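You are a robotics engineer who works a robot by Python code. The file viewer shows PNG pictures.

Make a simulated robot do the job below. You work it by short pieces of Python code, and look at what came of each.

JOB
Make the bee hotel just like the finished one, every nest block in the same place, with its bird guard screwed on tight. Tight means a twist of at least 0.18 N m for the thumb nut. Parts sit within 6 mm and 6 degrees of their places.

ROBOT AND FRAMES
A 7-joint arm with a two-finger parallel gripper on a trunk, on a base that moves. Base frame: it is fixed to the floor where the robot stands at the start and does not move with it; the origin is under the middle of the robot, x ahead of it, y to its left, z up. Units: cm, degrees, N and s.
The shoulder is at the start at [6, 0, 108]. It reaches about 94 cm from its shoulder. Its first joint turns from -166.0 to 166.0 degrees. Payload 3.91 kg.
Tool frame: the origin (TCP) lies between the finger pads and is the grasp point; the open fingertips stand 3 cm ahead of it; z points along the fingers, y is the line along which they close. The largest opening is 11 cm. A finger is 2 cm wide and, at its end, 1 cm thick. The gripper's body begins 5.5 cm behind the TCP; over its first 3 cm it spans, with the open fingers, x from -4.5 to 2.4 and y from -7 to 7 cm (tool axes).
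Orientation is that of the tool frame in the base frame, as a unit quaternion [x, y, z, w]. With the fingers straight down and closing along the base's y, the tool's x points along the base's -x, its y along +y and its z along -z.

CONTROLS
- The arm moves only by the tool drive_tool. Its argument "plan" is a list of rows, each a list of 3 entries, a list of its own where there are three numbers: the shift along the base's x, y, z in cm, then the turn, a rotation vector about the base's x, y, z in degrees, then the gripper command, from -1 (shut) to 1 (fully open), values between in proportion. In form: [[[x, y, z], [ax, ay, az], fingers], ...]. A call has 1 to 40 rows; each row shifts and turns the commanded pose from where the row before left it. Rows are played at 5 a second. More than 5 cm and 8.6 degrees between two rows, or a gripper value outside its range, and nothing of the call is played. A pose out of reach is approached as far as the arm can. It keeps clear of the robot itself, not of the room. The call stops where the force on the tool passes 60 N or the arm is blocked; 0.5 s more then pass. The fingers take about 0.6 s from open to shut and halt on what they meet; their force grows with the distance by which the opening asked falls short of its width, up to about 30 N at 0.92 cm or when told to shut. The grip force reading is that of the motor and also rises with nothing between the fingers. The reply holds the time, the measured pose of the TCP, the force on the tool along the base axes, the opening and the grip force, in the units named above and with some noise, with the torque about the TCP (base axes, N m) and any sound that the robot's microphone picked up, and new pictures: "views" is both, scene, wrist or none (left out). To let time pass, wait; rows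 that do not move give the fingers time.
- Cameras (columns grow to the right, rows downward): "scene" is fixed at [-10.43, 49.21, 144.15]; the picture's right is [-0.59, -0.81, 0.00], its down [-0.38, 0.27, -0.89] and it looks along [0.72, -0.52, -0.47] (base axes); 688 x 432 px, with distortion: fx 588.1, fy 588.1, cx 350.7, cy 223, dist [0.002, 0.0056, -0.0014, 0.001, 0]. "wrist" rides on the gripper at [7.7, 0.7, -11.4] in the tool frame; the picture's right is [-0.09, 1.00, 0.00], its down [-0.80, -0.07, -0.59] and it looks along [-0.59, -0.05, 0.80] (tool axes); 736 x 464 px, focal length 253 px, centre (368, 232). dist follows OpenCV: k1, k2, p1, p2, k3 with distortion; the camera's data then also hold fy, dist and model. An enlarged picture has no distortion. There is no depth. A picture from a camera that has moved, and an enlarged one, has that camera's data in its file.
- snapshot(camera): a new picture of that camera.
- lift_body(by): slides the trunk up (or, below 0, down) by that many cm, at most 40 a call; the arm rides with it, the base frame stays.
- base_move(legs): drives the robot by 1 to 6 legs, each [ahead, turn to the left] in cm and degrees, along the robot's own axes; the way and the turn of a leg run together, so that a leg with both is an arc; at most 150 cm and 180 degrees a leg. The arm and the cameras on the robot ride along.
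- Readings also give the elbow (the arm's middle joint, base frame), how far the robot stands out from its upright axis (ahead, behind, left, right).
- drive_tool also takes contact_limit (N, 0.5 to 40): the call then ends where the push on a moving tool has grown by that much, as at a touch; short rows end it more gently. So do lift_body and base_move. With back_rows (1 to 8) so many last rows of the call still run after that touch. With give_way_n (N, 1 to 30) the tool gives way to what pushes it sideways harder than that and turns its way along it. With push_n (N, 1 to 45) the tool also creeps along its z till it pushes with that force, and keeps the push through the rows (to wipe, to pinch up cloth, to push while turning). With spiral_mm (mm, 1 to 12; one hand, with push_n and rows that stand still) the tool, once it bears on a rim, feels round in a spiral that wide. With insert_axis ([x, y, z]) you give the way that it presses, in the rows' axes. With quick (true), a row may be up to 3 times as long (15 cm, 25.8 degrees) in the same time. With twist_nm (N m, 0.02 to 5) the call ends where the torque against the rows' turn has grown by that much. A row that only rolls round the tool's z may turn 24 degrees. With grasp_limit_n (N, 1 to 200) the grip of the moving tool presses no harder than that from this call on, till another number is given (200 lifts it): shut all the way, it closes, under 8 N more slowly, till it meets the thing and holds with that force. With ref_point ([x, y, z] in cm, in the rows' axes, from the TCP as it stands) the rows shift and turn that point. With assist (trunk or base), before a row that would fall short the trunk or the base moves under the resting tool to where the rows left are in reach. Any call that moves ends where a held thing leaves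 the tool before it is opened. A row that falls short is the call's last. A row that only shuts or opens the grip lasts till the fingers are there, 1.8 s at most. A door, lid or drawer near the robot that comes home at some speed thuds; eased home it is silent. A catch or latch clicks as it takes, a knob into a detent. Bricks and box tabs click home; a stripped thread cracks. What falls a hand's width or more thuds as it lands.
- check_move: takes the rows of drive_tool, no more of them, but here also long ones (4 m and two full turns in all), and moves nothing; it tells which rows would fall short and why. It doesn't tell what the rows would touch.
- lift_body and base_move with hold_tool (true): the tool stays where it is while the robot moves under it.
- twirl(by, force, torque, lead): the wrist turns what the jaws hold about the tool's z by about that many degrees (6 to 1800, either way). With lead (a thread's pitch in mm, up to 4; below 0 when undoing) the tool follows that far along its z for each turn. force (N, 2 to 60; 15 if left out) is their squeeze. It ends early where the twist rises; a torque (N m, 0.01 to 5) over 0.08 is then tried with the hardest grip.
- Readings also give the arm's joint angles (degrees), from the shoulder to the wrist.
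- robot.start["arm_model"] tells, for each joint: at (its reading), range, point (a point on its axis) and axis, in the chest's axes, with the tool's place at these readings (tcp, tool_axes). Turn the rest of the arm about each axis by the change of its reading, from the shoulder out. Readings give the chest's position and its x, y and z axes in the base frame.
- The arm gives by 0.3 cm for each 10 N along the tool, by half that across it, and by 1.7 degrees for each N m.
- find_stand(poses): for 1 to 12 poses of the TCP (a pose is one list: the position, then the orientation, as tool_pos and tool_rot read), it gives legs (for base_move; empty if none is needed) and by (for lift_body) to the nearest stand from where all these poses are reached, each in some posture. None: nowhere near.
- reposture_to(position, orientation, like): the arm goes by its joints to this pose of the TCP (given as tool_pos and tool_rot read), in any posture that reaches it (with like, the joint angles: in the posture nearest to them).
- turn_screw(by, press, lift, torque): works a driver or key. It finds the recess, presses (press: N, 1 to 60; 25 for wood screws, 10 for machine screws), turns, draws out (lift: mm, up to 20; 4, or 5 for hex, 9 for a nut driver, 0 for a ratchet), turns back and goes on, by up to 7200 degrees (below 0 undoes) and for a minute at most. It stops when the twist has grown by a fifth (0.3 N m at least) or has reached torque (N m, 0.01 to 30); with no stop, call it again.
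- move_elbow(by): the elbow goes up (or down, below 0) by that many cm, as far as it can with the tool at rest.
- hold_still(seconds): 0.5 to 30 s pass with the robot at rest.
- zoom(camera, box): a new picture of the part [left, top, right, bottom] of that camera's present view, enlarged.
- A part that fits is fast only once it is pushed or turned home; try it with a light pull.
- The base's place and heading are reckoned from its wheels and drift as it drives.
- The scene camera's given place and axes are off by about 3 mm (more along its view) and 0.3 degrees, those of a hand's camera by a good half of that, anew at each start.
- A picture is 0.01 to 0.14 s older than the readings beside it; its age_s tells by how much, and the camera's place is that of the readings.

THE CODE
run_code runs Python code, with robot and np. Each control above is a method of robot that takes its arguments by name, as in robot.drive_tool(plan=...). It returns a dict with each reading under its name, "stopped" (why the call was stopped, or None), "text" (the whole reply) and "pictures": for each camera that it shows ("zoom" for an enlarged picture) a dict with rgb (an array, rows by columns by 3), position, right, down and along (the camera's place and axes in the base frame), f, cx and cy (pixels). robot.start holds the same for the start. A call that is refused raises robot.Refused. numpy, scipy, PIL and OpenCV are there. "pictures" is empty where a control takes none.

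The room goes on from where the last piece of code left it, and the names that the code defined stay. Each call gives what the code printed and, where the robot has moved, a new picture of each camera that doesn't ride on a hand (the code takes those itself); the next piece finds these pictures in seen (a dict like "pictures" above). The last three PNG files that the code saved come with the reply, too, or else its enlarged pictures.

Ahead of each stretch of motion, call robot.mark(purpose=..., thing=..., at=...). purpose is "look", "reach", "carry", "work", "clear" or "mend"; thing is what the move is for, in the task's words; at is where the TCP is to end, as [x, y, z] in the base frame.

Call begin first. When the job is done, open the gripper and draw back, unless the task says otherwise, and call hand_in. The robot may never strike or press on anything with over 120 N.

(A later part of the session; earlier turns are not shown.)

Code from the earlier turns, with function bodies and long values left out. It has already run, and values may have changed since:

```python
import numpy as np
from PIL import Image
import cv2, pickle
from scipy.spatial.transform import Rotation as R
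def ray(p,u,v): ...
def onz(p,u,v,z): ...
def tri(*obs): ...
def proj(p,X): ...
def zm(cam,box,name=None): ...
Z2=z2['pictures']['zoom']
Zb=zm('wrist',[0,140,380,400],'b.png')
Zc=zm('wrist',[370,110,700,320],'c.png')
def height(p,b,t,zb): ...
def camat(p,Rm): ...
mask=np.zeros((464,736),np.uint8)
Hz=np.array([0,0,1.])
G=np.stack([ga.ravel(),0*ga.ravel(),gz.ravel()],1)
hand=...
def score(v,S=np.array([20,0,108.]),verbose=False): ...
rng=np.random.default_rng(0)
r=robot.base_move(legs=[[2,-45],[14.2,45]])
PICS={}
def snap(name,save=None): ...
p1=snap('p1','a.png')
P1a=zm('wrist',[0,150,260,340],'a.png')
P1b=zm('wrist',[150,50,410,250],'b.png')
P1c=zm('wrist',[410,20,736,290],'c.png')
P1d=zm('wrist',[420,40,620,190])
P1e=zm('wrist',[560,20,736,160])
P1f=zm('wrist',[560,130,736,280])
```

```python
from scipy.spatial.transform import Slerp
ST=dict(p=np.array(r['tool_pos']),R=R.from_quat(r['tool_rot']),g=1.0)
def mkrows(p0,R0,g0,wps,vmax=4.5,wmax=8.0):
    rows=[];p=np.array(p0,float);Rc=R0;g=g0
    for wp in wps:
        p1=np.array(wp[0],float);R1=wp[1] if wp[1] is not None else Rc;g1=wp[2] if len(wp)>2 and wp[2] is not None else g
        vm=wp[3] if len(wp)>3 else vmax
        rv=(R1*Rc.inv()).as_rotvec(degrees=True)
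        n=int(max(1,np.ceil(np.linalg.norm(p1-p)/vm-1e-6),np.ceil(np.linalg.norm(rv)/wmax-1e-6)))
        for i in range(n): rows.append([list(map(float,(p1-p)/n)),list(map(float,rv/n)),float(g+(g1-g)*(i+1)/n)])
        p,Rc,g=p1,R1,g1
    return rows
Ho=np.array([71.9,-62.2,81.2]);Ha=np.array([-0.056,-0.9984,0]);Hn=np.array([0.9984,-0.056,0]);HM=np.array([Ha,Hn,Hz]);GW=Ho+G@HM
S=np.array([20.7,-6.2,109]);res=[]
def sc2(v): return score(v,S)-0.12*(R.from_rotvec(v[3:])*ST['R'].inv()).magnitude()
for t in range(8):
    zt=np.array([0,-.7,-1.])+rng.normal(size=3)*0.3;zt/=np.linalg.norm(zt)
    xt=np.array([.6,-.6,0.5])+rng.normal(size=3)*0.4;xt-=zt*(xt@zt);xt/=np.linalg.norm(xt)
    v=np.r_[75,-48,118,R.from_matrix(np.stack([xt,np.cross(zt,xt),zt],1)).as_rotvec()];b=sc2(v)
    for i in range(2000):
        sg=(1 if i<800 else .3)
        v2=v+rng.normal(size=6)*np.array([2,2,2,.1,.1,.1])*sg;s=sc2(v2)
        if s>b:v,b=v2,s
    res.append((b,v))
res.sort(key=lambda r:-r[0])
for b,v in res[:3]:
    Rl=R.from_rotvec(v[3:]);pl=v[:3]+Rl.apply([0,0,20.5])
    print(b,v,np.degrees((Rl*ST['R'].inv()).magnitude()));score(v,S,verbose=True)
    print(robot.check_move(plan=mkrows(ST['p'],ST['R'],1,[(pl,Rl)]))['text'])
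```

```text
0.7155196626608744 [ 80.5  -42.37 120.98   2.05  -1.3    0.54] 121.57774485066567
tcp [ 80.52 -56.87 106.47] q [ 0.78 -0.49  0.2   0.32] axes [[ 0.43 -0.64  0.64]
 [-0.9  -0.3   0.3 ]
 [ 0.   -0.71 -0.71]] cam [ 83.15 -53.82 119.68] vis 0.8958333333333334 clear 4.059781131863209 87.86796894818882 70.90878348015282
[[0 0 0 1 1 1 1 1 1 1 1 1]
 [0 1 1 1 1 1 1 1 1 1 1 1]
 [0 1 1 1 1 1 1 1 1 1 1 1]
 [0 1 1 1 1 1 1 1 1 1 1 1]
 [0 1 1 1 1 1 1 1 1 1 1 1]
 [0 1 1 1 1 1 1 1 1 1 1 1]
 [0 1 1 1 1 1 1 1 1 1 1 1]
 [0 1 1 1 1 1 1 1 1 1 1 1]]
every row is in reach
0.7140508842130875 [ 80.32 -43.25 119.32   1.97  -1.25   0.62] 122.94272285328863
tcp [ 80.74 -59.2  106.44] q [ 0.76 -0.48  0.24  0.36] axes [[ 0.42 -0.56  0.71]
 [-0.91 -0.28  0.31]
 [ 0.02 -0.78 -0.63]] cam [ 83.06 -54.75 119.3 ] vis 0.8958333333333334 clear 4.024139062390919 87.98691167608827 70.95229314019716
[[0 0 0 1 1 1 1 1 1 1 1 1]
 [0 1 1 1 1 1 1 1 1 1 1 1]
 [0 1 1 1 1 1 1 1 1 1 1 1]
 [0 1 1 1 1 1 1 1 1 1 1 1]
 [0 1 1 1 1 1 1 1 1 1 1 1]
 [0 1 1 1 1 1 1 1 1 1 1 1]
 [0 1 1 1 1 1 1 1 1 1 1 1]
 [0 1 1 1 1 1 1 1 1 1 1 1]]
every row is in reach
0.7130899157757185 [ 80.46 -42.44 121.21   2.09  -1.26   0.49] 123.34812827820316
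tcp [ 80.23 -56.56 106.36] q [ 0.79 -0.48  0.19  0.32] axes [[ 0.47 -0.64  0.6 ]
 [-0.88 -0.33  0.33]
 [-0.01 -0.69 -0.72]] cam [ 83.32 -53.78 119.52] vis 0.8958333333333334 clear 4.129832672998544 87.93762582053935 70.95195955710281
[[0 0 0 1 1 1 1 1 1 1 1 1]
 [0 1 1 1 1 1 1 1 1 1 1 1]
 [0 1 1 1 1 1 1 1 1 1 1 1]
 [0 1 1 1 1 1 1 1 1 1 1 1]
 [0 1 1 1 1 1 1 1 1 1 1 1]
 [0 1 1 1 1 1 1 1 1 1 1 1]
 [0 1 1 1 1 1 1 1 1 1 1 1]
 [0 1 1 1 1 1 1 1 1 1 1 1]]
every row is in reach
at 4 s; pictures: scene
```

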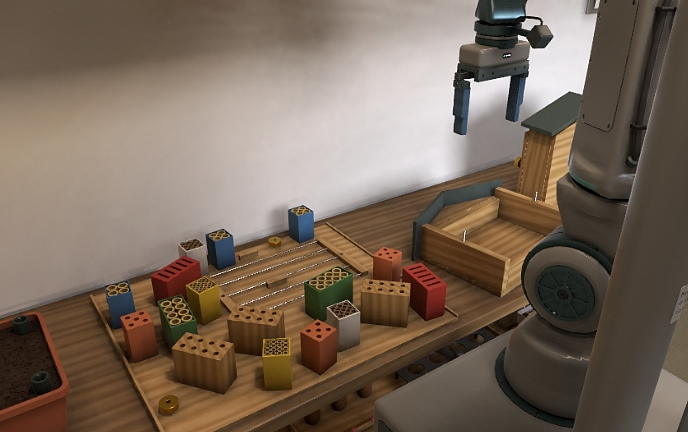

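```python
def vis(p,Rm):
    c=camat(p,Rm);uv=proj(c,GW);C=(c['position']-Ho)@HM.T
    ok=(uv[:,0]>0)&(uv[:,0]<735)&(uv[:,1]>0)&(uv[:,1]<463)&((GW-c['position'])@c['along']>0)
    ok&=mask[np.clip(uv[:,1],0,463).astype(int),np.clip(uv[:,0],0,735).astype(int)]==0
    q=G+(C-G)*(1.7/C[1]); ok&=(q[:,0]>1.9)
    q=G+(C-G)*(3.0/C[1]); ok&=(q[:,2]<19.2+np.clip(np.minimum(q[:,0],27-q[:,0]),0,13)*0.42)
    return ok,C
def clear(p,Rm):
    hp=p+Rm.apply(hand);L=(hp-Ho)@HM.T
    dd=np.linalg.norm(np.maximum(0,np.maximum(np.array([-1.5,-9,-9])-L,L-np.array([28,3.5,0])-np.stack([0*L[:,0],0*L[:,0],20.5+np.clip(L[:,0],0,14)*0.45],1))),axis=1).min()
    return dd,hp[:,0].max(),hp[:,2].min()
def sc3(v):
    W=v[:3];Rm=R.from_rotvec(v[3:6]);p=W+Rm.apply([0,0,20.5]);ok,C=vis(p,Rm)
    if C[1]<3: return -10+C[1]
    dd,mx,mz=clear(p,Rm)
    pen=max(0,np.linalg.norm(W-S)-71)+max(0,mx-88.5)+max(0,3.5-dd)+max(0,95-mz)
    cell=ok.reshape(4,2,6,2).mean((1,3))
    return np.sqrt(cell).mean()+0.3*np.mean(ok*C[1]/np.linalg.norm(C-G,axis=1))-.3*pen-0.06*(Rm*ST['R'].inv()).magnitude()
res=[]
for t in range(10):
    zt=np.array([0,-1,-.6])+rng.normal(size=3)*0.3;zt/=np.linalg.norm(zt)
    xt=np.array([.6,-.4,0.6])+rng.normal(size=3)*0.4;xt-=zt*(xt@zt);xt/=np.linalg.norm(xt)
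    v=np.r_[76,-44,112,R.from_matrix(np.stack([xt,np.cross(zt,xt),zt],1)).as_rotvec()];b=sc3(v)
    for i in range(2500):
        sg=(1 if i<1200 else .3)
        v2=v+rng.normal(size=6)*np.array([2,2,2,.1,.1,.1])*sg;s=sc3(v2)
        if s>b:v,b=v2,s
    res.append((b,v))
res.sort(key=lambda r:-r[0])
for b,v in res[:3]:
    Rl=R.from_rotvec(v[3:]);pl=v[:3]+Rl.apply([0,0,20.5])
    print(b,v,pl,Rl.as_matrix().T,camat(pl,Rl)['position'],np.degrees((Rl*ST['R'].inv()).magnitude()),clear(pl,Rl));print(vis(pl,Rl)[0].reshape(8,12)[::-1].astype(int))
    print(robot.check_move(plan=mkrows(ST['p'],ST['R'],1,[(pl,Rl)]))['text'])
    sl=Slerp([0,1],R.concatenate([ST['R'],Rl]))
    print(np.array([clear(ST['p']+(pl-ST['p'])*t,sl(t)) for t in np.linspace(.5,1,6)]).T)
```

```text
0.8809036244738844 [ 80.1  -44.58 112.89   1.84  -0.85   0.28] [ 76.18 -62.68 104.1 ] [[ 0.72 -0.42  0.55]
 [-0.67 -0.2   0.72]
 [-0.19 -0.88 -0.43]] [ 83.41 -55.89 113.71] 139.106220637142 (np.float64(3.5053391887732737), np.float64(88.43172370700795), np.float64(97.46176013958934))
[[0 0 0 1 1 1 1 1 1 1 1 1]
 [0 1 1 1 1 1 1 1 1 1 1 1]
 [0 1 1 1 1 1 1 1 1 1 1 1]
 [0 1 1 1 1 1 1 1 1 1 1 1]
 [0 1 1 1 1 1 1 1 1 1 1 1]
 [0 1 1 1 1 1 1 1 1 1 1 1]
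 [0 1 1 1 1 1 1 1 1 1 1 1]
 [0 1 1 1 1 1 1 1 1 1 1 1]]
every row is in reach
[[ 13.04   9.58   6.17   2.92   2.27   3.51]
 [ 81.71  83.39  85.05  87.19  88.28  88.43]
 [106.17 104.43 102.66 100.89  99.15  97.46]]
0.8807927723449251 [ 80.15 -44.22 113.13   1.83  -0.86   0.33] [ 76.78 -62.46 104.4 ] [[ 0.7  -0.41  0.58]
 [-0.69 -0.2   0.69]
 [-0.16 -0.89 -0.43]] [ 83.56 -55.49 114.2 ] 138.51642853768868 (np.float64(3.714022145931203), np.float64(88.45952169583313), np.float64(97.8934479412601))
[[0 0 0 1 1 1 1 1 1 1 1 1]
 [0 1 1 1 1 1 1 1 1 1 1 1]
 [0 1 1 1 1 1 1 1 1 1 1 1]
 [0 1 1 1 1 1 1 1 1 1 1 1]
 [0 1 1 1 1 1 1 1 1 1 1 1]
 [0 1 1 1 1 1 1 1 1 1 1 1]
 [0 1 1 1 1 1 1 1 1 1 1 1]
 [0 1 1 1 1 1 1 1 1 1 1 1]]
every row is in reach
[[ 13.26   9.84   6.46   3.39   3.04   3.71]
 [ 81.74  83.43  84.97  87.11  88.23  88.46]
 [106.47 104.78 103.04 101.29  99.57  97.89]]
0.8765180025531809 [ 79.33 -45.54 114.51   1.91  -0.76   0.3 ] [ 76.73 -63.63 105.24] [[ 0.77 -0.38  0.52]
 [-0.62 -0.28  0.73]
 [-0.13 -0.88 -0.45]] [ 83.63 -56.55 114.86] 143.88565404091085 (np.float64(4.008568924499389), np.float64(88.49401148837211), np.float64(98.48730165935447))
[[0 0 0 1 1 1 1 1 1 1 1 1]
 [0 1 1 1 1 1 1 1 1 1 1 1]
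 [0 1 1 1 1 1 1 1 1 1 1 1]
 [0 1 1 1 1 1 1 1 1 1 1 1]
 [0 1 1 1 1 1 1 1 1 1 1 1]
 [0 1 1 1 1 1 1 1 1 1 1 1]
 [0 1 1 1 1 1 1 1 1 1 1 1]
 [0 1 1 1 1 1 1 1 1 1 1 1]]
every row is in reach
[[ 13.07   9.65   6.25   3.14   2.61   4.01]
 [ 81.44  82.87  84.87  86.77  87.6   88.49]
 [106.7  105.05 103.37 101.69 100.06  98.49]]
at 4 s; pictures: scene
```

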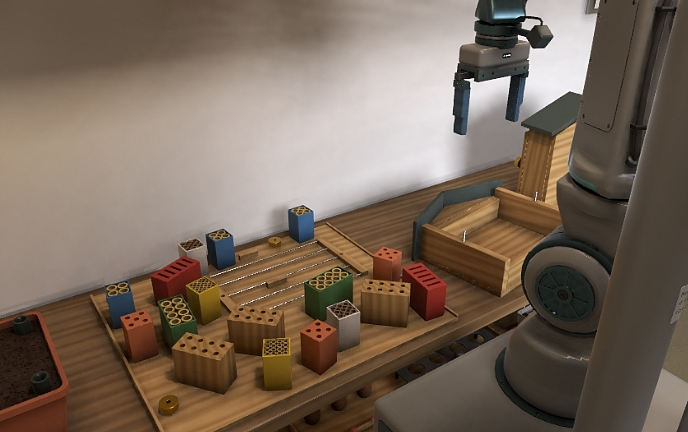

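```python
hand=np.array([(x,y,z) for x in(-1,1) for y in(-6.9,-5.5,5.5,6.9) for z in np.arange(-5,3.1,1)]+[(x,y,z) for x in(-4.5,0,2.4) for y in np.arange(-7,7.1,2) for z in(-5.5,-8,-11)]+[(x,y,z) for x in(7,11.5) for y in(-1.5,2.7) for z in(-10,-15.5)]+[(x,y,z) for x in(-5.5,5.5) for y in(-5.5,5.5) for z in(-16,-24)])
v=res[1][1];Rl=R.from_rotvec(v[3:]);pl=v[:3]+Rl.apply([0,0,20.5])
pw1=pl-Rl.apply([0,0,7])-np.array([1.2,0,0])
sl=Slerp([0,1],R.concatenate([ST['R'],Rl]))
cl=np.array([clear(ST['p']+(pw1-ST['p'])*t,sl(t)) for t in np.linspace(.5,1,6)]).T
print(pw1,cl,clear(pl,Rl))
LAST=dict(r=r)
def go(wps,vmax=4.5,wmax=8.0,quiet=False,**kw):
    rows=mkrows(ST['p'],ST['R'],ST['g'],wps,vmax,wmax)
    for i in range(0,len(rows),40):
        r=robot.drive_tool(plan=rows[i:i+40],**kw)
        if r['stopped']: break
    LAST['r']=r
    if r['stopped']:
        ST['p']=np.array(r['tool_pos']);ST['R']=R.from_quat(r['tool_rot'])
    else:
        for row in rows:
            ST['p']=ST['p']+np.array(row[0]);ST['R']=R.from_rotvec(row[1],degrees=True)*ST['R']
    ST['g']=rows[-1][2]
    if not quiet: print('t',r['time_s'],'stop',r['stopped'],'pos',r['tool_pos'],'err',np.array(r['tool_pos'])-ST['p'],'rerr',(R.from_quat(r['tool_rot'])*ST['R'].inv()).as_rotvec(degrees=True),'F',r['wrist_force'],'w',r['grip_width'],r['gripper_force'],'J',r['joint angles'])
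    return r
if cl[0].min()>3 and cl[1].max()<89:
    robot.mark(purpose='look',thing='finished bee hotel',at=list(map(float,pw1)))
    r=go([(pw1,Rl)]);print(r['text'])
    p2=snap('p2','a.png')
```

```text
[ 76.73 -56.23 107.38] [[ 16.6   13.89  11.23   8.66   6.61   5.22]
 [ 81.72  83.4   84.93  87.07  88.19  88.41]
 [107.93 106.52 105.06 103.59 102.13 100.74]] (np.float64(3.0128845184258886), np.float64(88.45952169583313), np.float64(97.75475527742924))
t 8.6 stop None pos [76.69, -56.05, 107.53] err [-0.04  0.18  0.15] rerr [ 0.05  0.38 -0.14] F [-0.1, 0.4, 0.2] w 11.01 0.1 J [13.3, 59.2, -31.3, 57.0, -44.3, 54.5, -133.6]
time_s: 8.6
tool_pos: [76.69, -56.05, 107.53]
tool_rot: [0.764, -0.359, 0.133, 0.519]
wrist_force: [-0.1, 0.4, 0.2]
torque: [0.02, 0.01, 0.0]
grip_width: 11.01
gripper_force: 0.1
joint angles: [13.3, 59.2, -31.3, 57.0, -44.3, 54.5, -133.6]
elbow: [53.61, -16.34, 124.72]
joints allow a turn about the tool's z of: [350.0, -40.0]
trunk travel left (down, up): [-52.5, 8.5]
robot x, y, heading: [14.62, -6.25, -1.1]
stands out: [72.1, 25.0, 25.8, 53.4]
chest position: [14.76, -6.26, 108.05]
chest axes: [[0.9999, -0.0152, 0.0], [0.0152, 0.9999, -0.0001], [0.0, 0.0001, 1.0]]
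at 9 s; pictures: scene, a.png
```

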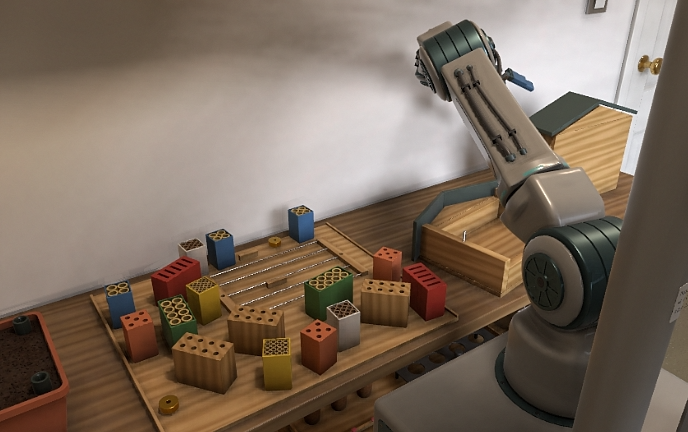

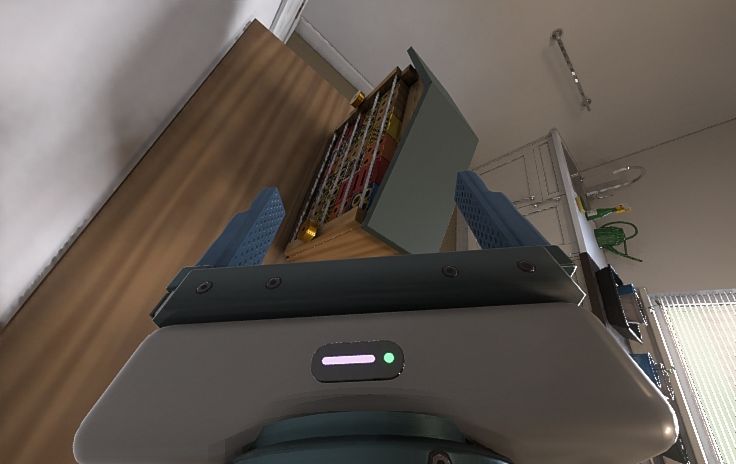

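```python
def rectify(p,O,A,B,ar,br,s=25):
    a=np.arange(ar[0],ar[1],1/s);b=np.arange(br[0],br[1],1/s)
    aa,bb=np.meshgrid(a,b);X=O+aa[...,None]*A+bb[...,None]*B
    uv=proj(p,X.reshape(-1,3)).reshape(aa.shape+(2,)).astype(np.float32)
    return cv2.remap(p['rgb'],uv[...,0],uv[...,1],cv2.INTER_CUBIC)
def gam(im,g=0.65): return (255*(im/255.)**g).astype(np.uint8)
def multi(boxes,cam='wrist'): return [zm(cam,b) for b in boxes]
def rectm(ps,O,A,B,ar,br,s=25):
    a=np.arange(ar[0],ar[1],1/s);b=np.arange(br[0],br[1],1/s)
    aa,bb=np.meshgrid(a,b);X=O+aa[...,None]*A+bb[...,None]*B
    out=np.zeros(aa.shape+(3,),np.uint8)
    for p in ps:
        uv=proj(p,X.reshape(-1,3)).reshape(aa.shape+(2,)).astype(np.float32);h,w=p['rgb'].shape[:2]
        ok=(uv[...,0]>1)&(uv[...,0]<w-2)&(uv[...,1]>1)&(uv[...,1]<h-2)
        out[ok]=cv2.remap(p['rgb'],uv[...,0],uv[...,1],cv2.INTER_CUBIC)[ok]
    return out
P2=zm('wrist',[270,55,450,265]);Image.fromarray(gam(P2['rgb'])).save('a.png')
P2s=multi([[310,60,430,135],[295,110,415,185],[285,165,405,240]])
# seen from the front (from the wall side): right = +y
Image.fromarray(gam(rectm([P2]+P2s,Ho,-Ha,-Hz,(-29,2),(-24,1),30))).save('b.png')
```

```text
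at 9 s; pictures: a.png, b.png
```

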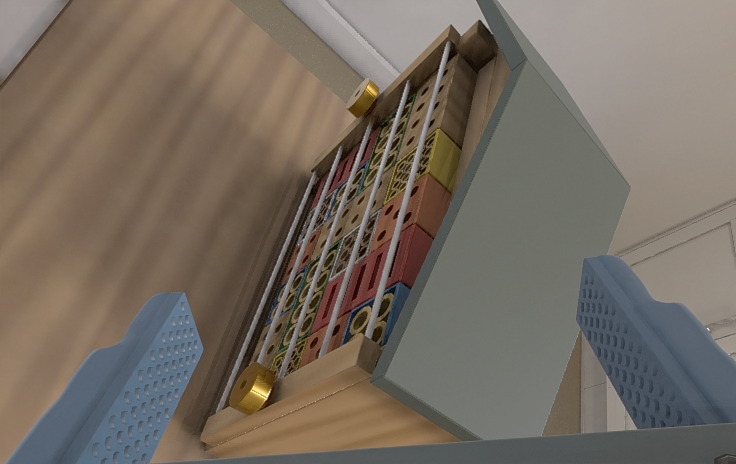

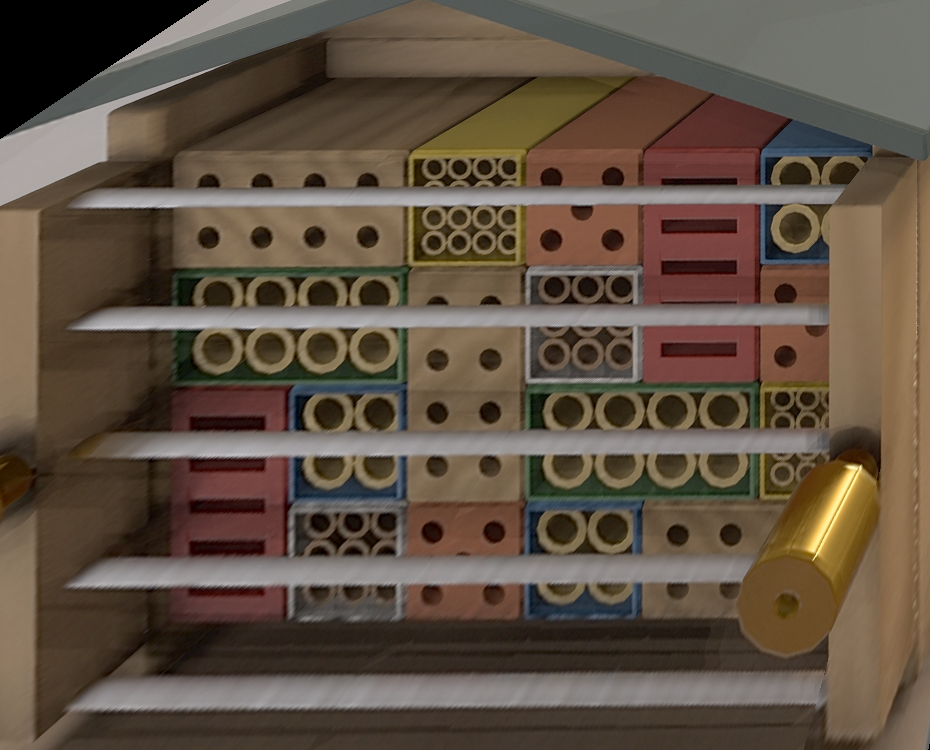

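```python
Image.fromarray(gam(P2s[0]['rgb'])).save('a.png')
Image.fromarray(gam(P2s[2]['rgb'])).save('b.png')
Zh=zm('scene',[215,228,330,300],'c.png')
```

```text
at 9 s; pictures: a.png, b.png, c.png
```

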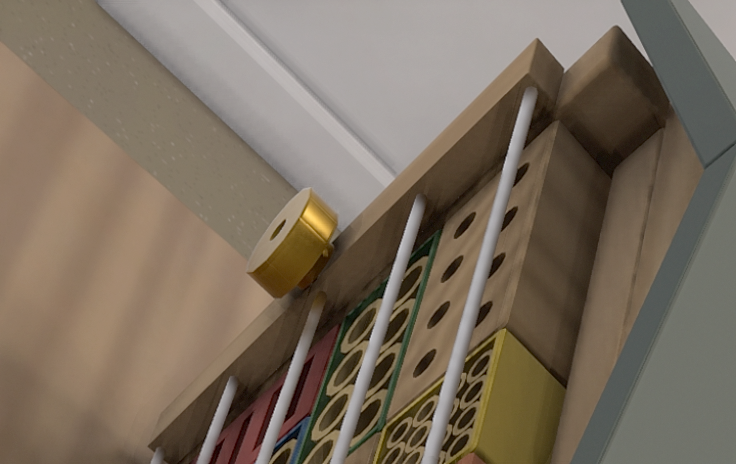

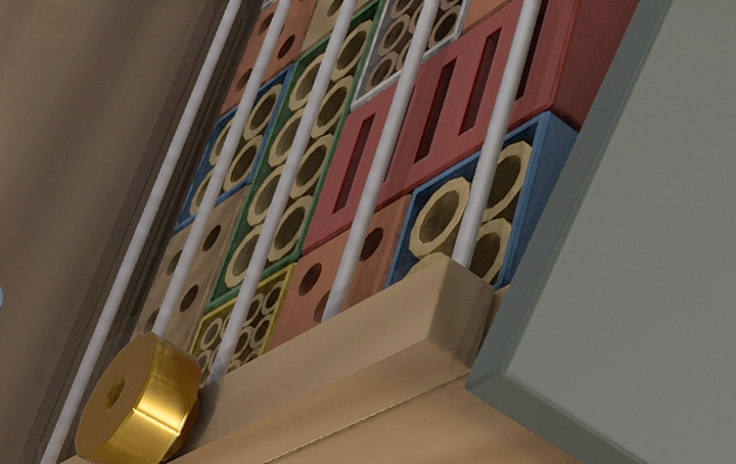

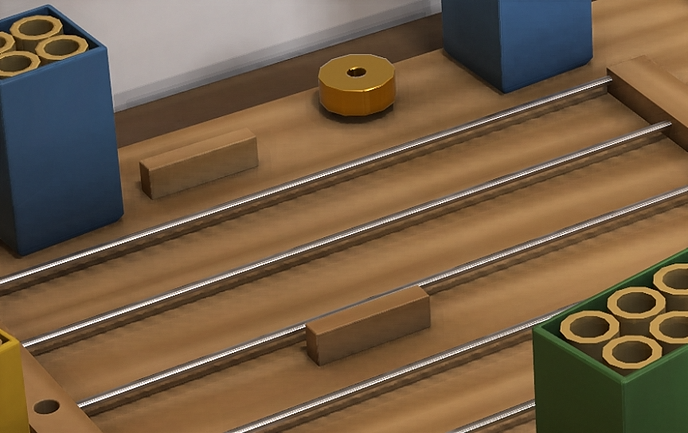

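```python
from scipy.optimize import least_squares
from scipy.ndimage import map_coordinates, gaussian_filter
def Rz(a): return R.from_euler('z',a,degrees=True)
def RD(yaw): return Rz(yaw)*R.from_quat([0,1,0,0])   # fingers down; yaw 0: closing along y, camera toward the robot
def rectpts(x,y,z,yaw,a,b):
    c,s=np.cos(np.radians(yaw)),np.sin(np.radians(yaw))
    return np.array([[x+c*u-s*v,y+s*u+c*v,z] for u,v in((-a/2,-b/2),(a/2,-b/2),(a/2,b/2),(-a/2,b/2))])
def topview(ps,z,xr,yr,s=20):
    # +x up, +y left
    return rectm(ps,np.array([0,0,z]),np.array([0,-1.,0]),np.array([-1.,0,0]),(-yr[1],-yr[0]),(-xr[1],-xr[0]),s)
def grid(im,xr,yr,s,step=5):
    im=im.copy()
    for x in range(int(np.ceil(xr[0]/step))*step,int(xr[1])+1,step):
        v=int((xr[1]-x)*s);cv2.line(im,(0,v),(8,v),(255,255,255),1);cv2.putText(im,str(x),(10,v+4),0,.4,(255,255,255),1)
    for y in range(int(np.ceil(yr[0]/step))*step,int(yr[1])+1,step):
        u=int((yr[1]-y)*s);cv2.line(im,(u,0),(u,8),(255,255,255),1);cv2.putText(im,str(y),(u-8,20),0,.4,(255,255,255),1)
    return im
xr,yr=(44,92),(-16,40)
Image.fromarray(grid(gam(topview([P1c,P1d,P1e,P1f],88.7,xr,yr,18),.8),xr,yr,18)).save('a.png')
SZ=multi([[90+i*120,195+j*75,90+i*120+130,195+j*75+82] for i in range(3) for j in range(3)],'scene')
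Image.fromarray(grid(gam(topview([Z2]+SZ,88.7,xr,yr,18),.8),xr,yr,18)).save('b.png')
```

```text
at 9 s; pictures: a.png, b.png
```

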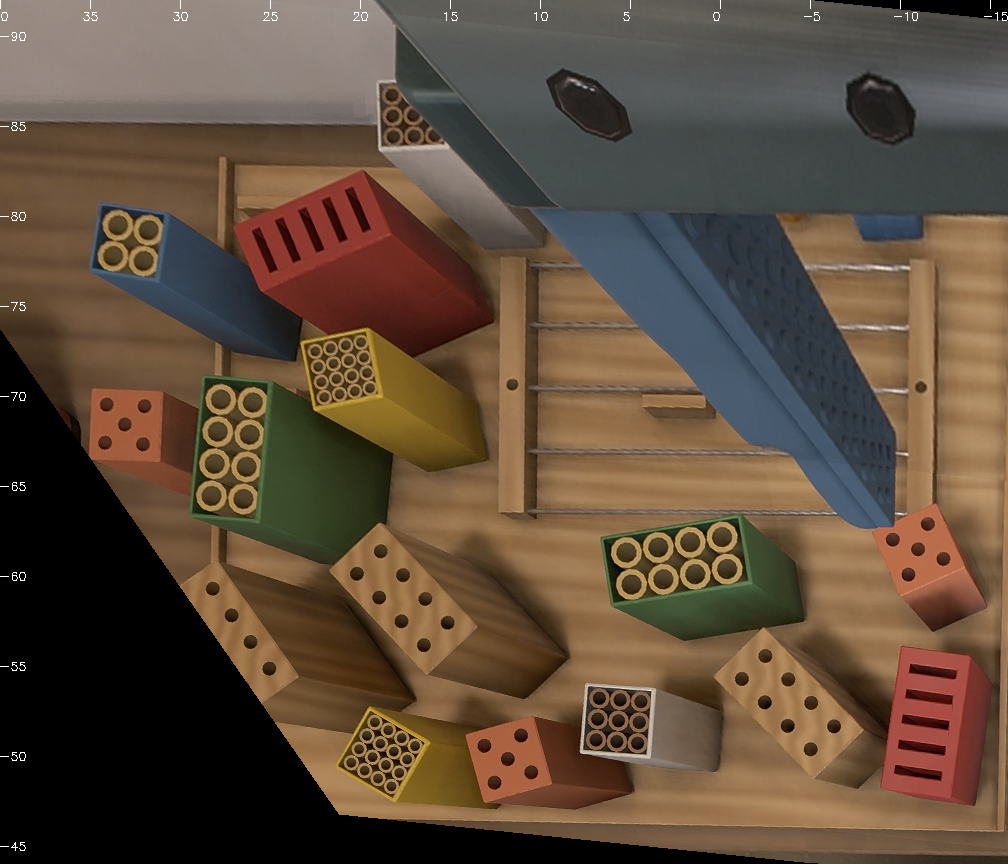

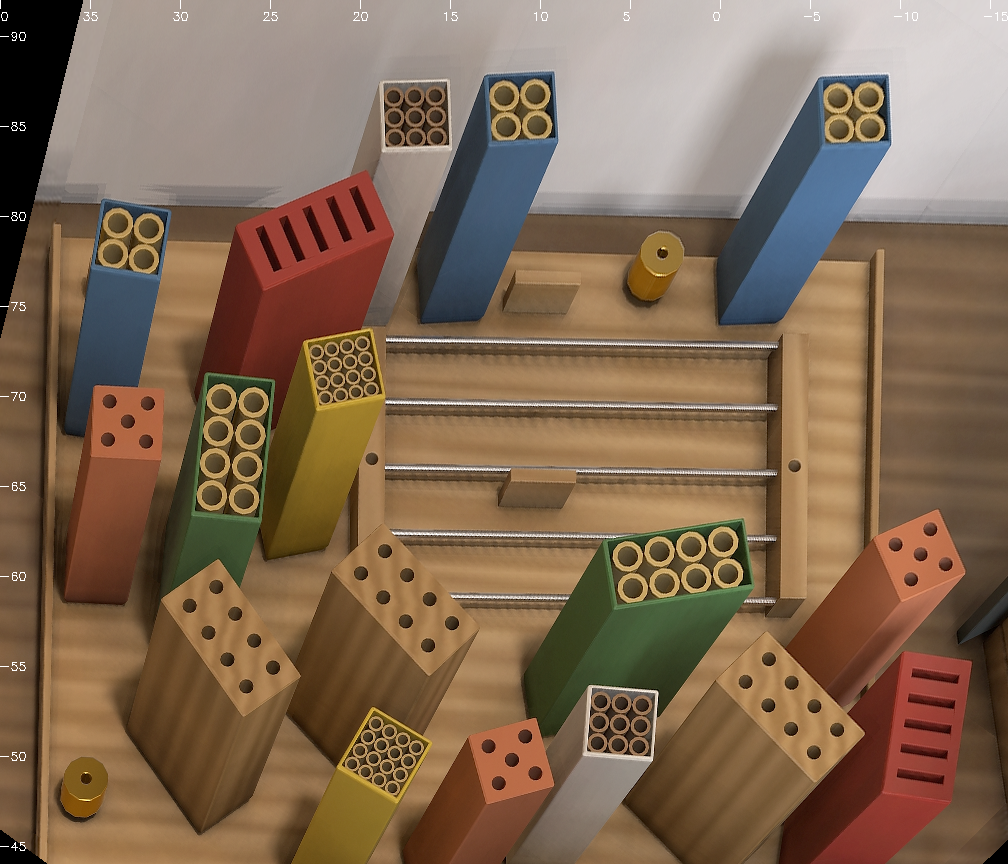

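```python
np.set_printoptions(precision=3,suppress=True)
for p in [P2]+P2s+[p2]: print(p['position'],p['along'],p['f'],p['cx'],p['cy'])
tpn=np.array(LAST['r']['tool_pos']);Rn=R.from_quat(LAST['r']['tool_rot'])
print(Rn.inv().apply(p2['position']-tpn), np.array([Rn.inv().apply(p2[k]) for k in ('right','down','along')]))
print(p1['position'],P1a['position'],P1b['position'])
def px2xy(u,v): return np.array([92-v/18,40-u/18])
C={ 'woodR':[(715,677),(764,628),(863,729),(815,778)],
'redR':[(902,646),(969,655),(950,794),(882,785)],
'orangeR':[(873,531),(934,504),(963,568),(902,595)],
'greenR':[(601,538),(742,514),(753,583),(612,607)],
'whiteF':[(586,684),(655,688),(651,757),(581,753)],
'orangeF':[(467,735),(533,716),(552,783),(485,802)],
'yellowF':[(370,707),(431,741),(396,802),(337,767)],
'woodM':[(331,571),(382,523),(477,626),(427,674)],
'woodF':[(160,598),(218,560),(298,676),(241,715)],
'greenL':[(203,375),(271,380),(260,520),(191,514)],
'orangeL':[(91,389),(162,391),(159,461),(89,459)],
'blueL':[(101,204),(169,213),(159,280),(91,270)],
'yellowB':[(301,341),(370,327),(384,395),(316,410)],
'redL':[(235,228),(364,170),(393,235),(264,291)],
'whiteB':[(379,81),(448,80),(449,150),(380,151)],
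'blueM':[(481,75),(551,71),(555,141),(485,145)],
'blueR':[(817,76),(886,74),(888,143),(819,145)]}
BL={}
for k,c in C.items():
    P=np.array([px2xy(*q) for q in c]);e1=(P[1]-P[0]+P[2]-P[3])/2;e2=(P[3]-P[0]+P[2]-P[1])/2
    if np.linalg.norm(e2)>np.linalg.norm(e1):e1,e2=e2,e1
    a=np.linalg.norm(e1);b=np.linalg.norm(e2);yaw=np.degrees(np.arctan2(e1[1],e1[0]))
    yaw=(yaw+90)%180-90 if a>6 else (yaw+45)%90-45
    BL[k]=dict(xy=P.mean(0),yaw=yaw,long=a>6);print(k,P.mean(0),round(yaw,1),round(a,2),round(b,2))
```

```text
[ 83.6  -49.21 117.23] [-0.519 -0.462 -0.719] 559.8 385.7 391.1
[ 83.6  -49.21 117.23] [-0.519 -0.462 -0.719] 1553.9 355.7 1056.9
[ 83.6  -49.21 117.23] [-0.519 -0.462 -0.719] 1553.9 447.7 750.3
[ 83.6  -49.21 117.23] [-0.519 -0.462 -0.719] 1553.9 509.1 412.9
[ 83.6  -49.21 117.23] [-0.519 -0.462 -0.719] 253.3 368.0 232.0
[  7.663   0.632 -11.38 ] [[-0.088  0.996 -0.001]
 [-0.802 -0.071 -0.593]
 [-0.591 -0.052  0.805]]
[ 44.56 -22.55 127.91] [ 44.56 -22.55 127.91] [ 44.56 -22.55 127.91]
woodR [52.944 -3.847] 44.6 7.88 3.83
redR [ 52.    -11.431] -8.0 7.8 3.78
orangeR [ 61.472 -11.   ] 24.4 3.9 3.71
greenR [60.861  2.389] -80.3 7.95 3.88
whiteF [51.972  5.653] -3.3 3.87 3.84
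orangeF [49.833 11.708] 15.4 3.86 3.84
yellowF [50.097 18.694] -29.3 3.86 3.85
woodM [58.75  17.542] 42.8 7.8 3.87
woodF [56.597 27.264] 34.6 7.87 3.84
greenL [67.153 27.153] -4.7 7.78 3.82
orangeL [68.389 33.042] -1.6 3.92 3.89
blueL [78.569 32.778] -8.0 3.81 3.74
yellowB [71.542 20.958] 12.0 3.89 3.89
redL [79.167 22.556] -66.2 7.84 3.9
whiteB [85.583 17.   ] 0.8 3.89 3.83
blueM [86.    11.222] 3.3 3.9 3.9
blueR [85.917 -7.361] 1.7 3.83 3.83
at 9 s; pictures: none, as the robot has not moved
```

```python
pA=np.array([58.5,-42,104.]);RA=RD(98)
sl=Slerp([0,1],R.concatenate([ST['R'],RA]))
print(np.array([clear(ST['p']+(pA-ST['p'])*t,sl(t)) for t in np.linspace(0,1,9)]).T)
pm=np.array([70,-47,107.5]);Rm_=sl(0.45)
cl=[clear(ST['p']+(pm-ST['p'])*t,sl(.45*t)) for t in np.linspace(0,1,5)]+[clear(pm+(pA-pm)*t,sl(.45+.55*t)) for t in np.linspace(0,1,5)]
print(np.array(cl).T)
if np.array(cl)[:,0].min()>3:
    robot.mark(purpose='reach',thing='wood nest block',at=[52.9,-3.8,90.6])
    r=go([(pm,Rm_),(pA,RA)])
    p3=snap('p3','a.png')
```

```text
[[  5.224   5.811   6.999   7.311   8.153  10.118  12.832  15.463  14.232]
 [ 88.411  86.536  84.382  81.885  79.05   75.89   72.427  68.758  65.766]
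 [100.736 100.482 100.328 100.268 100.293 100.391 100.552 100.76  101.   ]]
[[  5.224   6.609   8.314   9.604  10.969  10.969  11.632  13.438  16.071
   14.232]
 [ 88.411  87.1    85.577  83.775  81.697  81.697  77.976  73.879  69.443
   65.766]
 [100.736 100.913 101.172 101.507 101.914 101.914 101.585 101.336 101.148
  101.   ]]
t 11.0 stop None pos [58.3, -42.01, 104.17] err [-0.2  -0.01  0.17] rerr [ 0.    -0.     0.189] F [0.0, 0.3, 0.0] w 11.01 0.0 J [35.3, 26.7, -9.8, 96.3, 5.3, 57.3, -146.0]
at 11 s; pictures: scene, a.png
```

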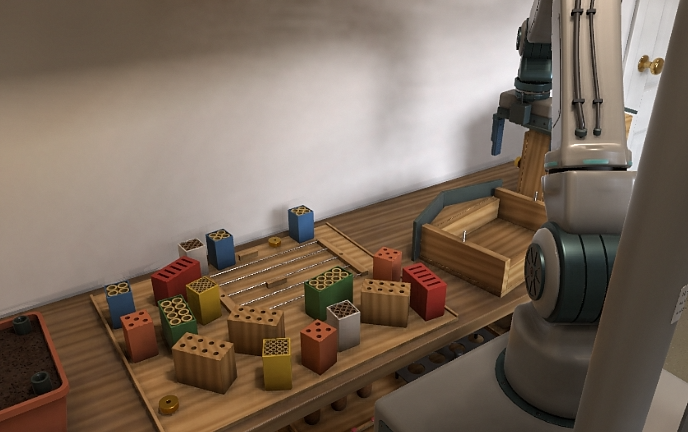

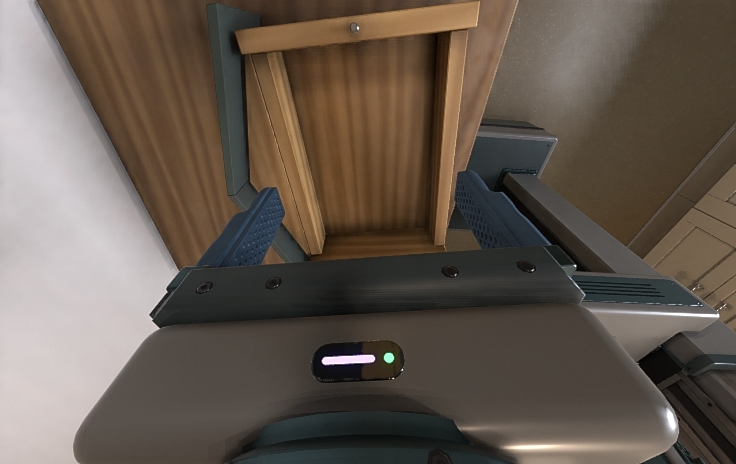

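```python
VIEWS={}
def tiles(name,boxes):
    ps=[snap(name)]+multi(boxes);VIEWS[name]=dict(ps=ps,r=LAST['r'],cmd=(ST['p'].copy(),ST['R']));return ps
def gridboxes(x0,y0,x1,y1,w=184,h=116):
    nx=int(np.ceil((x1-x0-8)/(w-8)));ny=int(np.ceil((y1-y0-8)/(h-8)))
    xs=np.linspace(x0,x1-w,nx) if nx>1 else [min(max(0,(x0+x1-w)/2),736-w)];ys=np.linspace(y0,y1-h,ny) if ny>1 else [min(max(0,(y0+y1-h)/2),464-h)]
    return [[int(x),int(y),int(x)+w,int(y)+h] for y in ys for x in xs]
V3=tiles('A',gridboxes(200,0,500,270))
pB=np.array([53,-27,102.]);RB=RD(60)
r=go([(pB,RB)])
V4=tiles('B',gridboxes(180,0,620,270))
Image.fromarray(V4[0]['rgb']).save('a.png')
xr,yr=(43,76),(-56,-18)
Image.fromarray(grid(gam(topview(V3,89,xr,yr,26),.8),xr,yr,26)).save('b.png')
Image.fromarray(grid(gam(topview(V4,89,xr,yr,26),.8),xr,yr,26)).save('c.png')
```

```text
t 12.4 stop None pos [52.99, -27.01, 101.93] err [-0.01 -0.01 -0.07] rerr [-0.099 -0.057  0.001] F [-0.4, 0.5, 0.0] w 11.01 0.0 J [18.7, 11.1, -14.5, 124.2, 3.9, 45.1, -96.5]
at 12 s; pictures: scene, a.png, b.png, c.png
```

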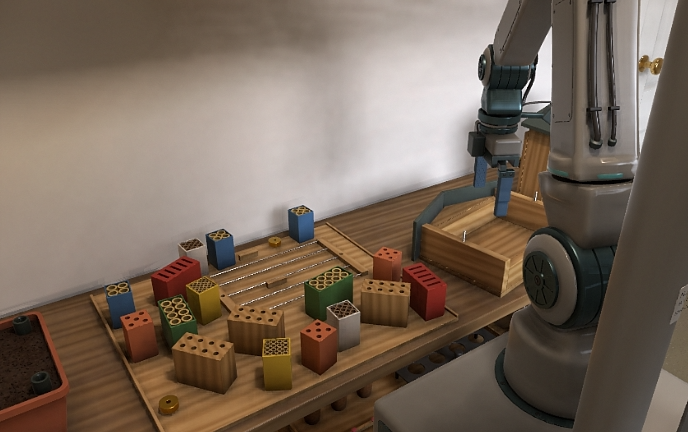

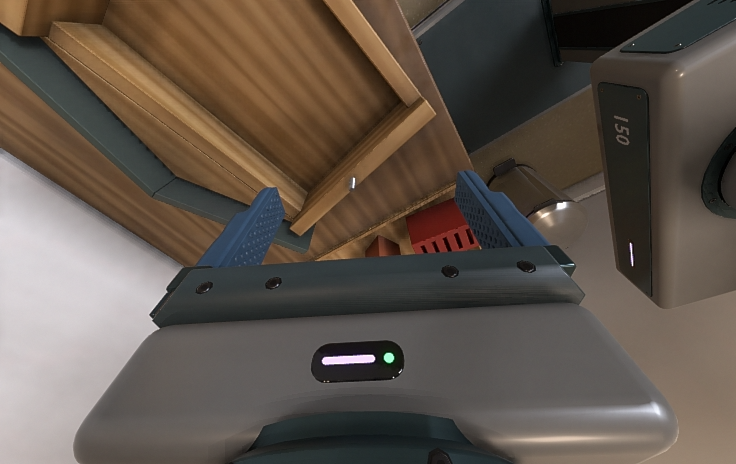

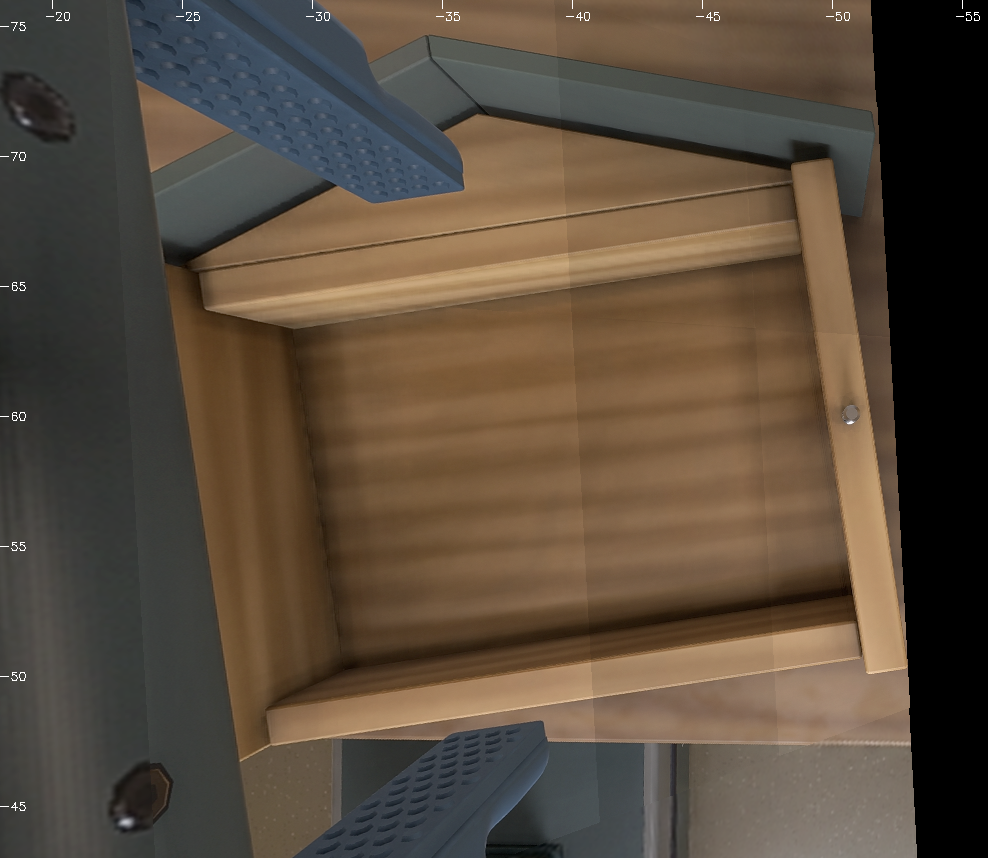

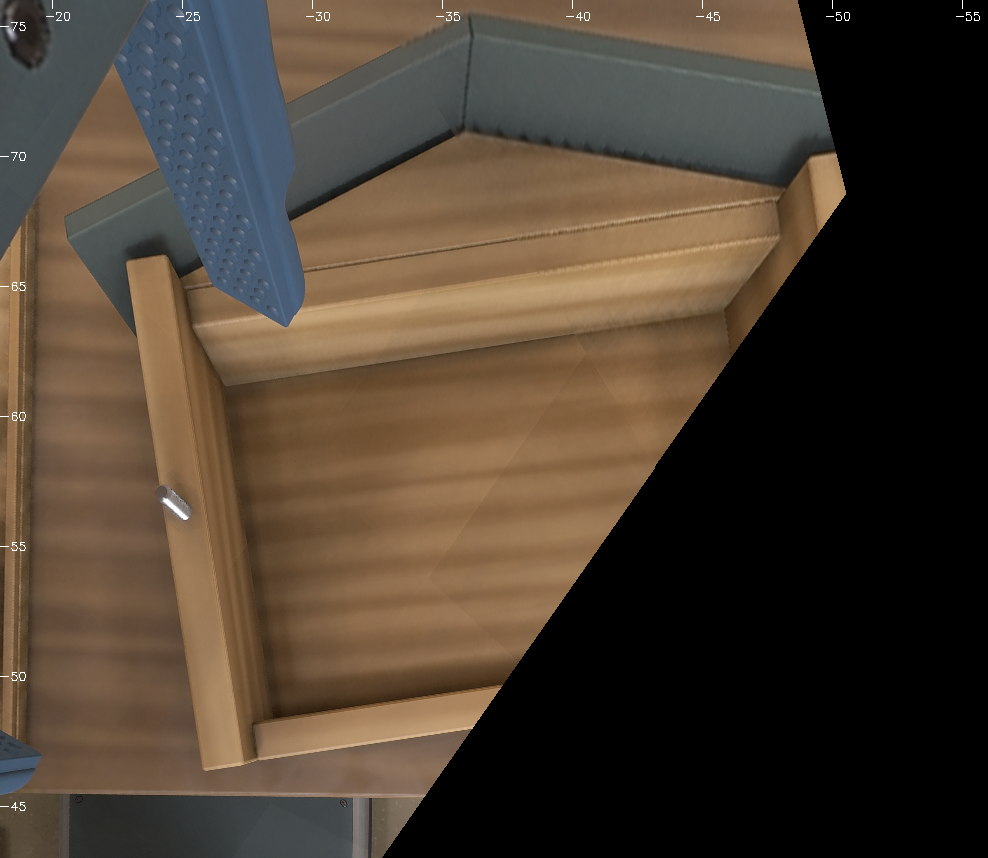

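```python
def trir(*obs):
    A=np.zeros((3,3));b=np.zeros(3);rs=[]
    for o,X in obs:
        d=np.array(X)-o;d/=np.linalg.norm(d);M=np.eye(3)-np.outer(d,d);A+=M;b+=M@o;rs.append((o,M))
    X=np.linalg.solve(A,b);return X,[round(float(np.linalg.norm(M@(X-o))),2) for o,M in rs]
def rp(u,v): return np.array([76-v/26,-18-u/26,89])
oA=V3[0]['position'];oB=V4[0]['position'];o1=p1['position']
def r1(u,v): return onz(P1b,u,v,89)
print('top in L',trir((oA,rp(204,309)),(oB,rp(195,329)),(o1,r1(565,316))))
print('floor FL',trir((oA,rp(294,329)),(oB,rp(225,386)),(o1,r1(557,291))))
print('bot in L',trir((oA,rp(267,708)),(oB,rp(254,722)),(o1,r1(494,73))))
print('top in R',trir((oA,rp(797,220)),(oB,rp(779,236))))
print('floor FR',trir((oA,rp(801,254)),(oB,rp(724,310))))
print('Rwall far in',trir((oA,rp(792,163)),(oB,rp(809,158))))
print('bot in R',trir((oA,rp(857,620)),(o1,r1(147,176))))
print('Rwall near out',trir((oA,rp(907,667)),(o1,r1(90,167))))
print('Lwall near out',trir((oB,rp(204,770)),(o1,r1(522,29))))
print('Lwall far out',trir((oB,rp(127,260)),(o1,r1(592,340))))
print('stud L',trir((oB,rp(163,493)),(o1,r1(548,209))),'stud R',trir((oA,rp(851,414)),(o1,r1(180,319))))
```

```text
top in L (array([ 64.167, -25.072,  87.947]), [0.19, 0.17, 0.03])
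floor FL (array([ 63.936, -25.503,  83.99 ]), [0.26, 0.3, 0.25])
bot in L (array([ 48.244, -27.485,  87.923]), [0.14, 0.04, 0.11])
top in R (array([ 67.871, -48.641,  87.823]), [0.06, 0.06])
floor FR (array([ 67.723, -48.665,  83.398]), [0.08, 0.08])
Rwall far in (array([ 69.301, -48.553,  89.829]), [0.1, 0.1])
bot in R (array([ 51.678, -51.094,  87.489]), [0.11, 0.11])
Rwall near out (array([ 50.439, -52.871,  89.522]), [0.08, 0.08])
Lwall near out (array([ 46.238, -25.536,  87.938]), [0.06, 0.06])
Lwall far out (array([ 65.38 , -23.234,  89.819]), [0.03, 0.03])
stud L (array([ 55.699, -25.179,  91.449]), [0.46, 0.46]) stud R (array([ 59.851, -50.662,  91.894]), [0.1, 0.1])
at 12 s; pictures: none, as the robot has not moved
```

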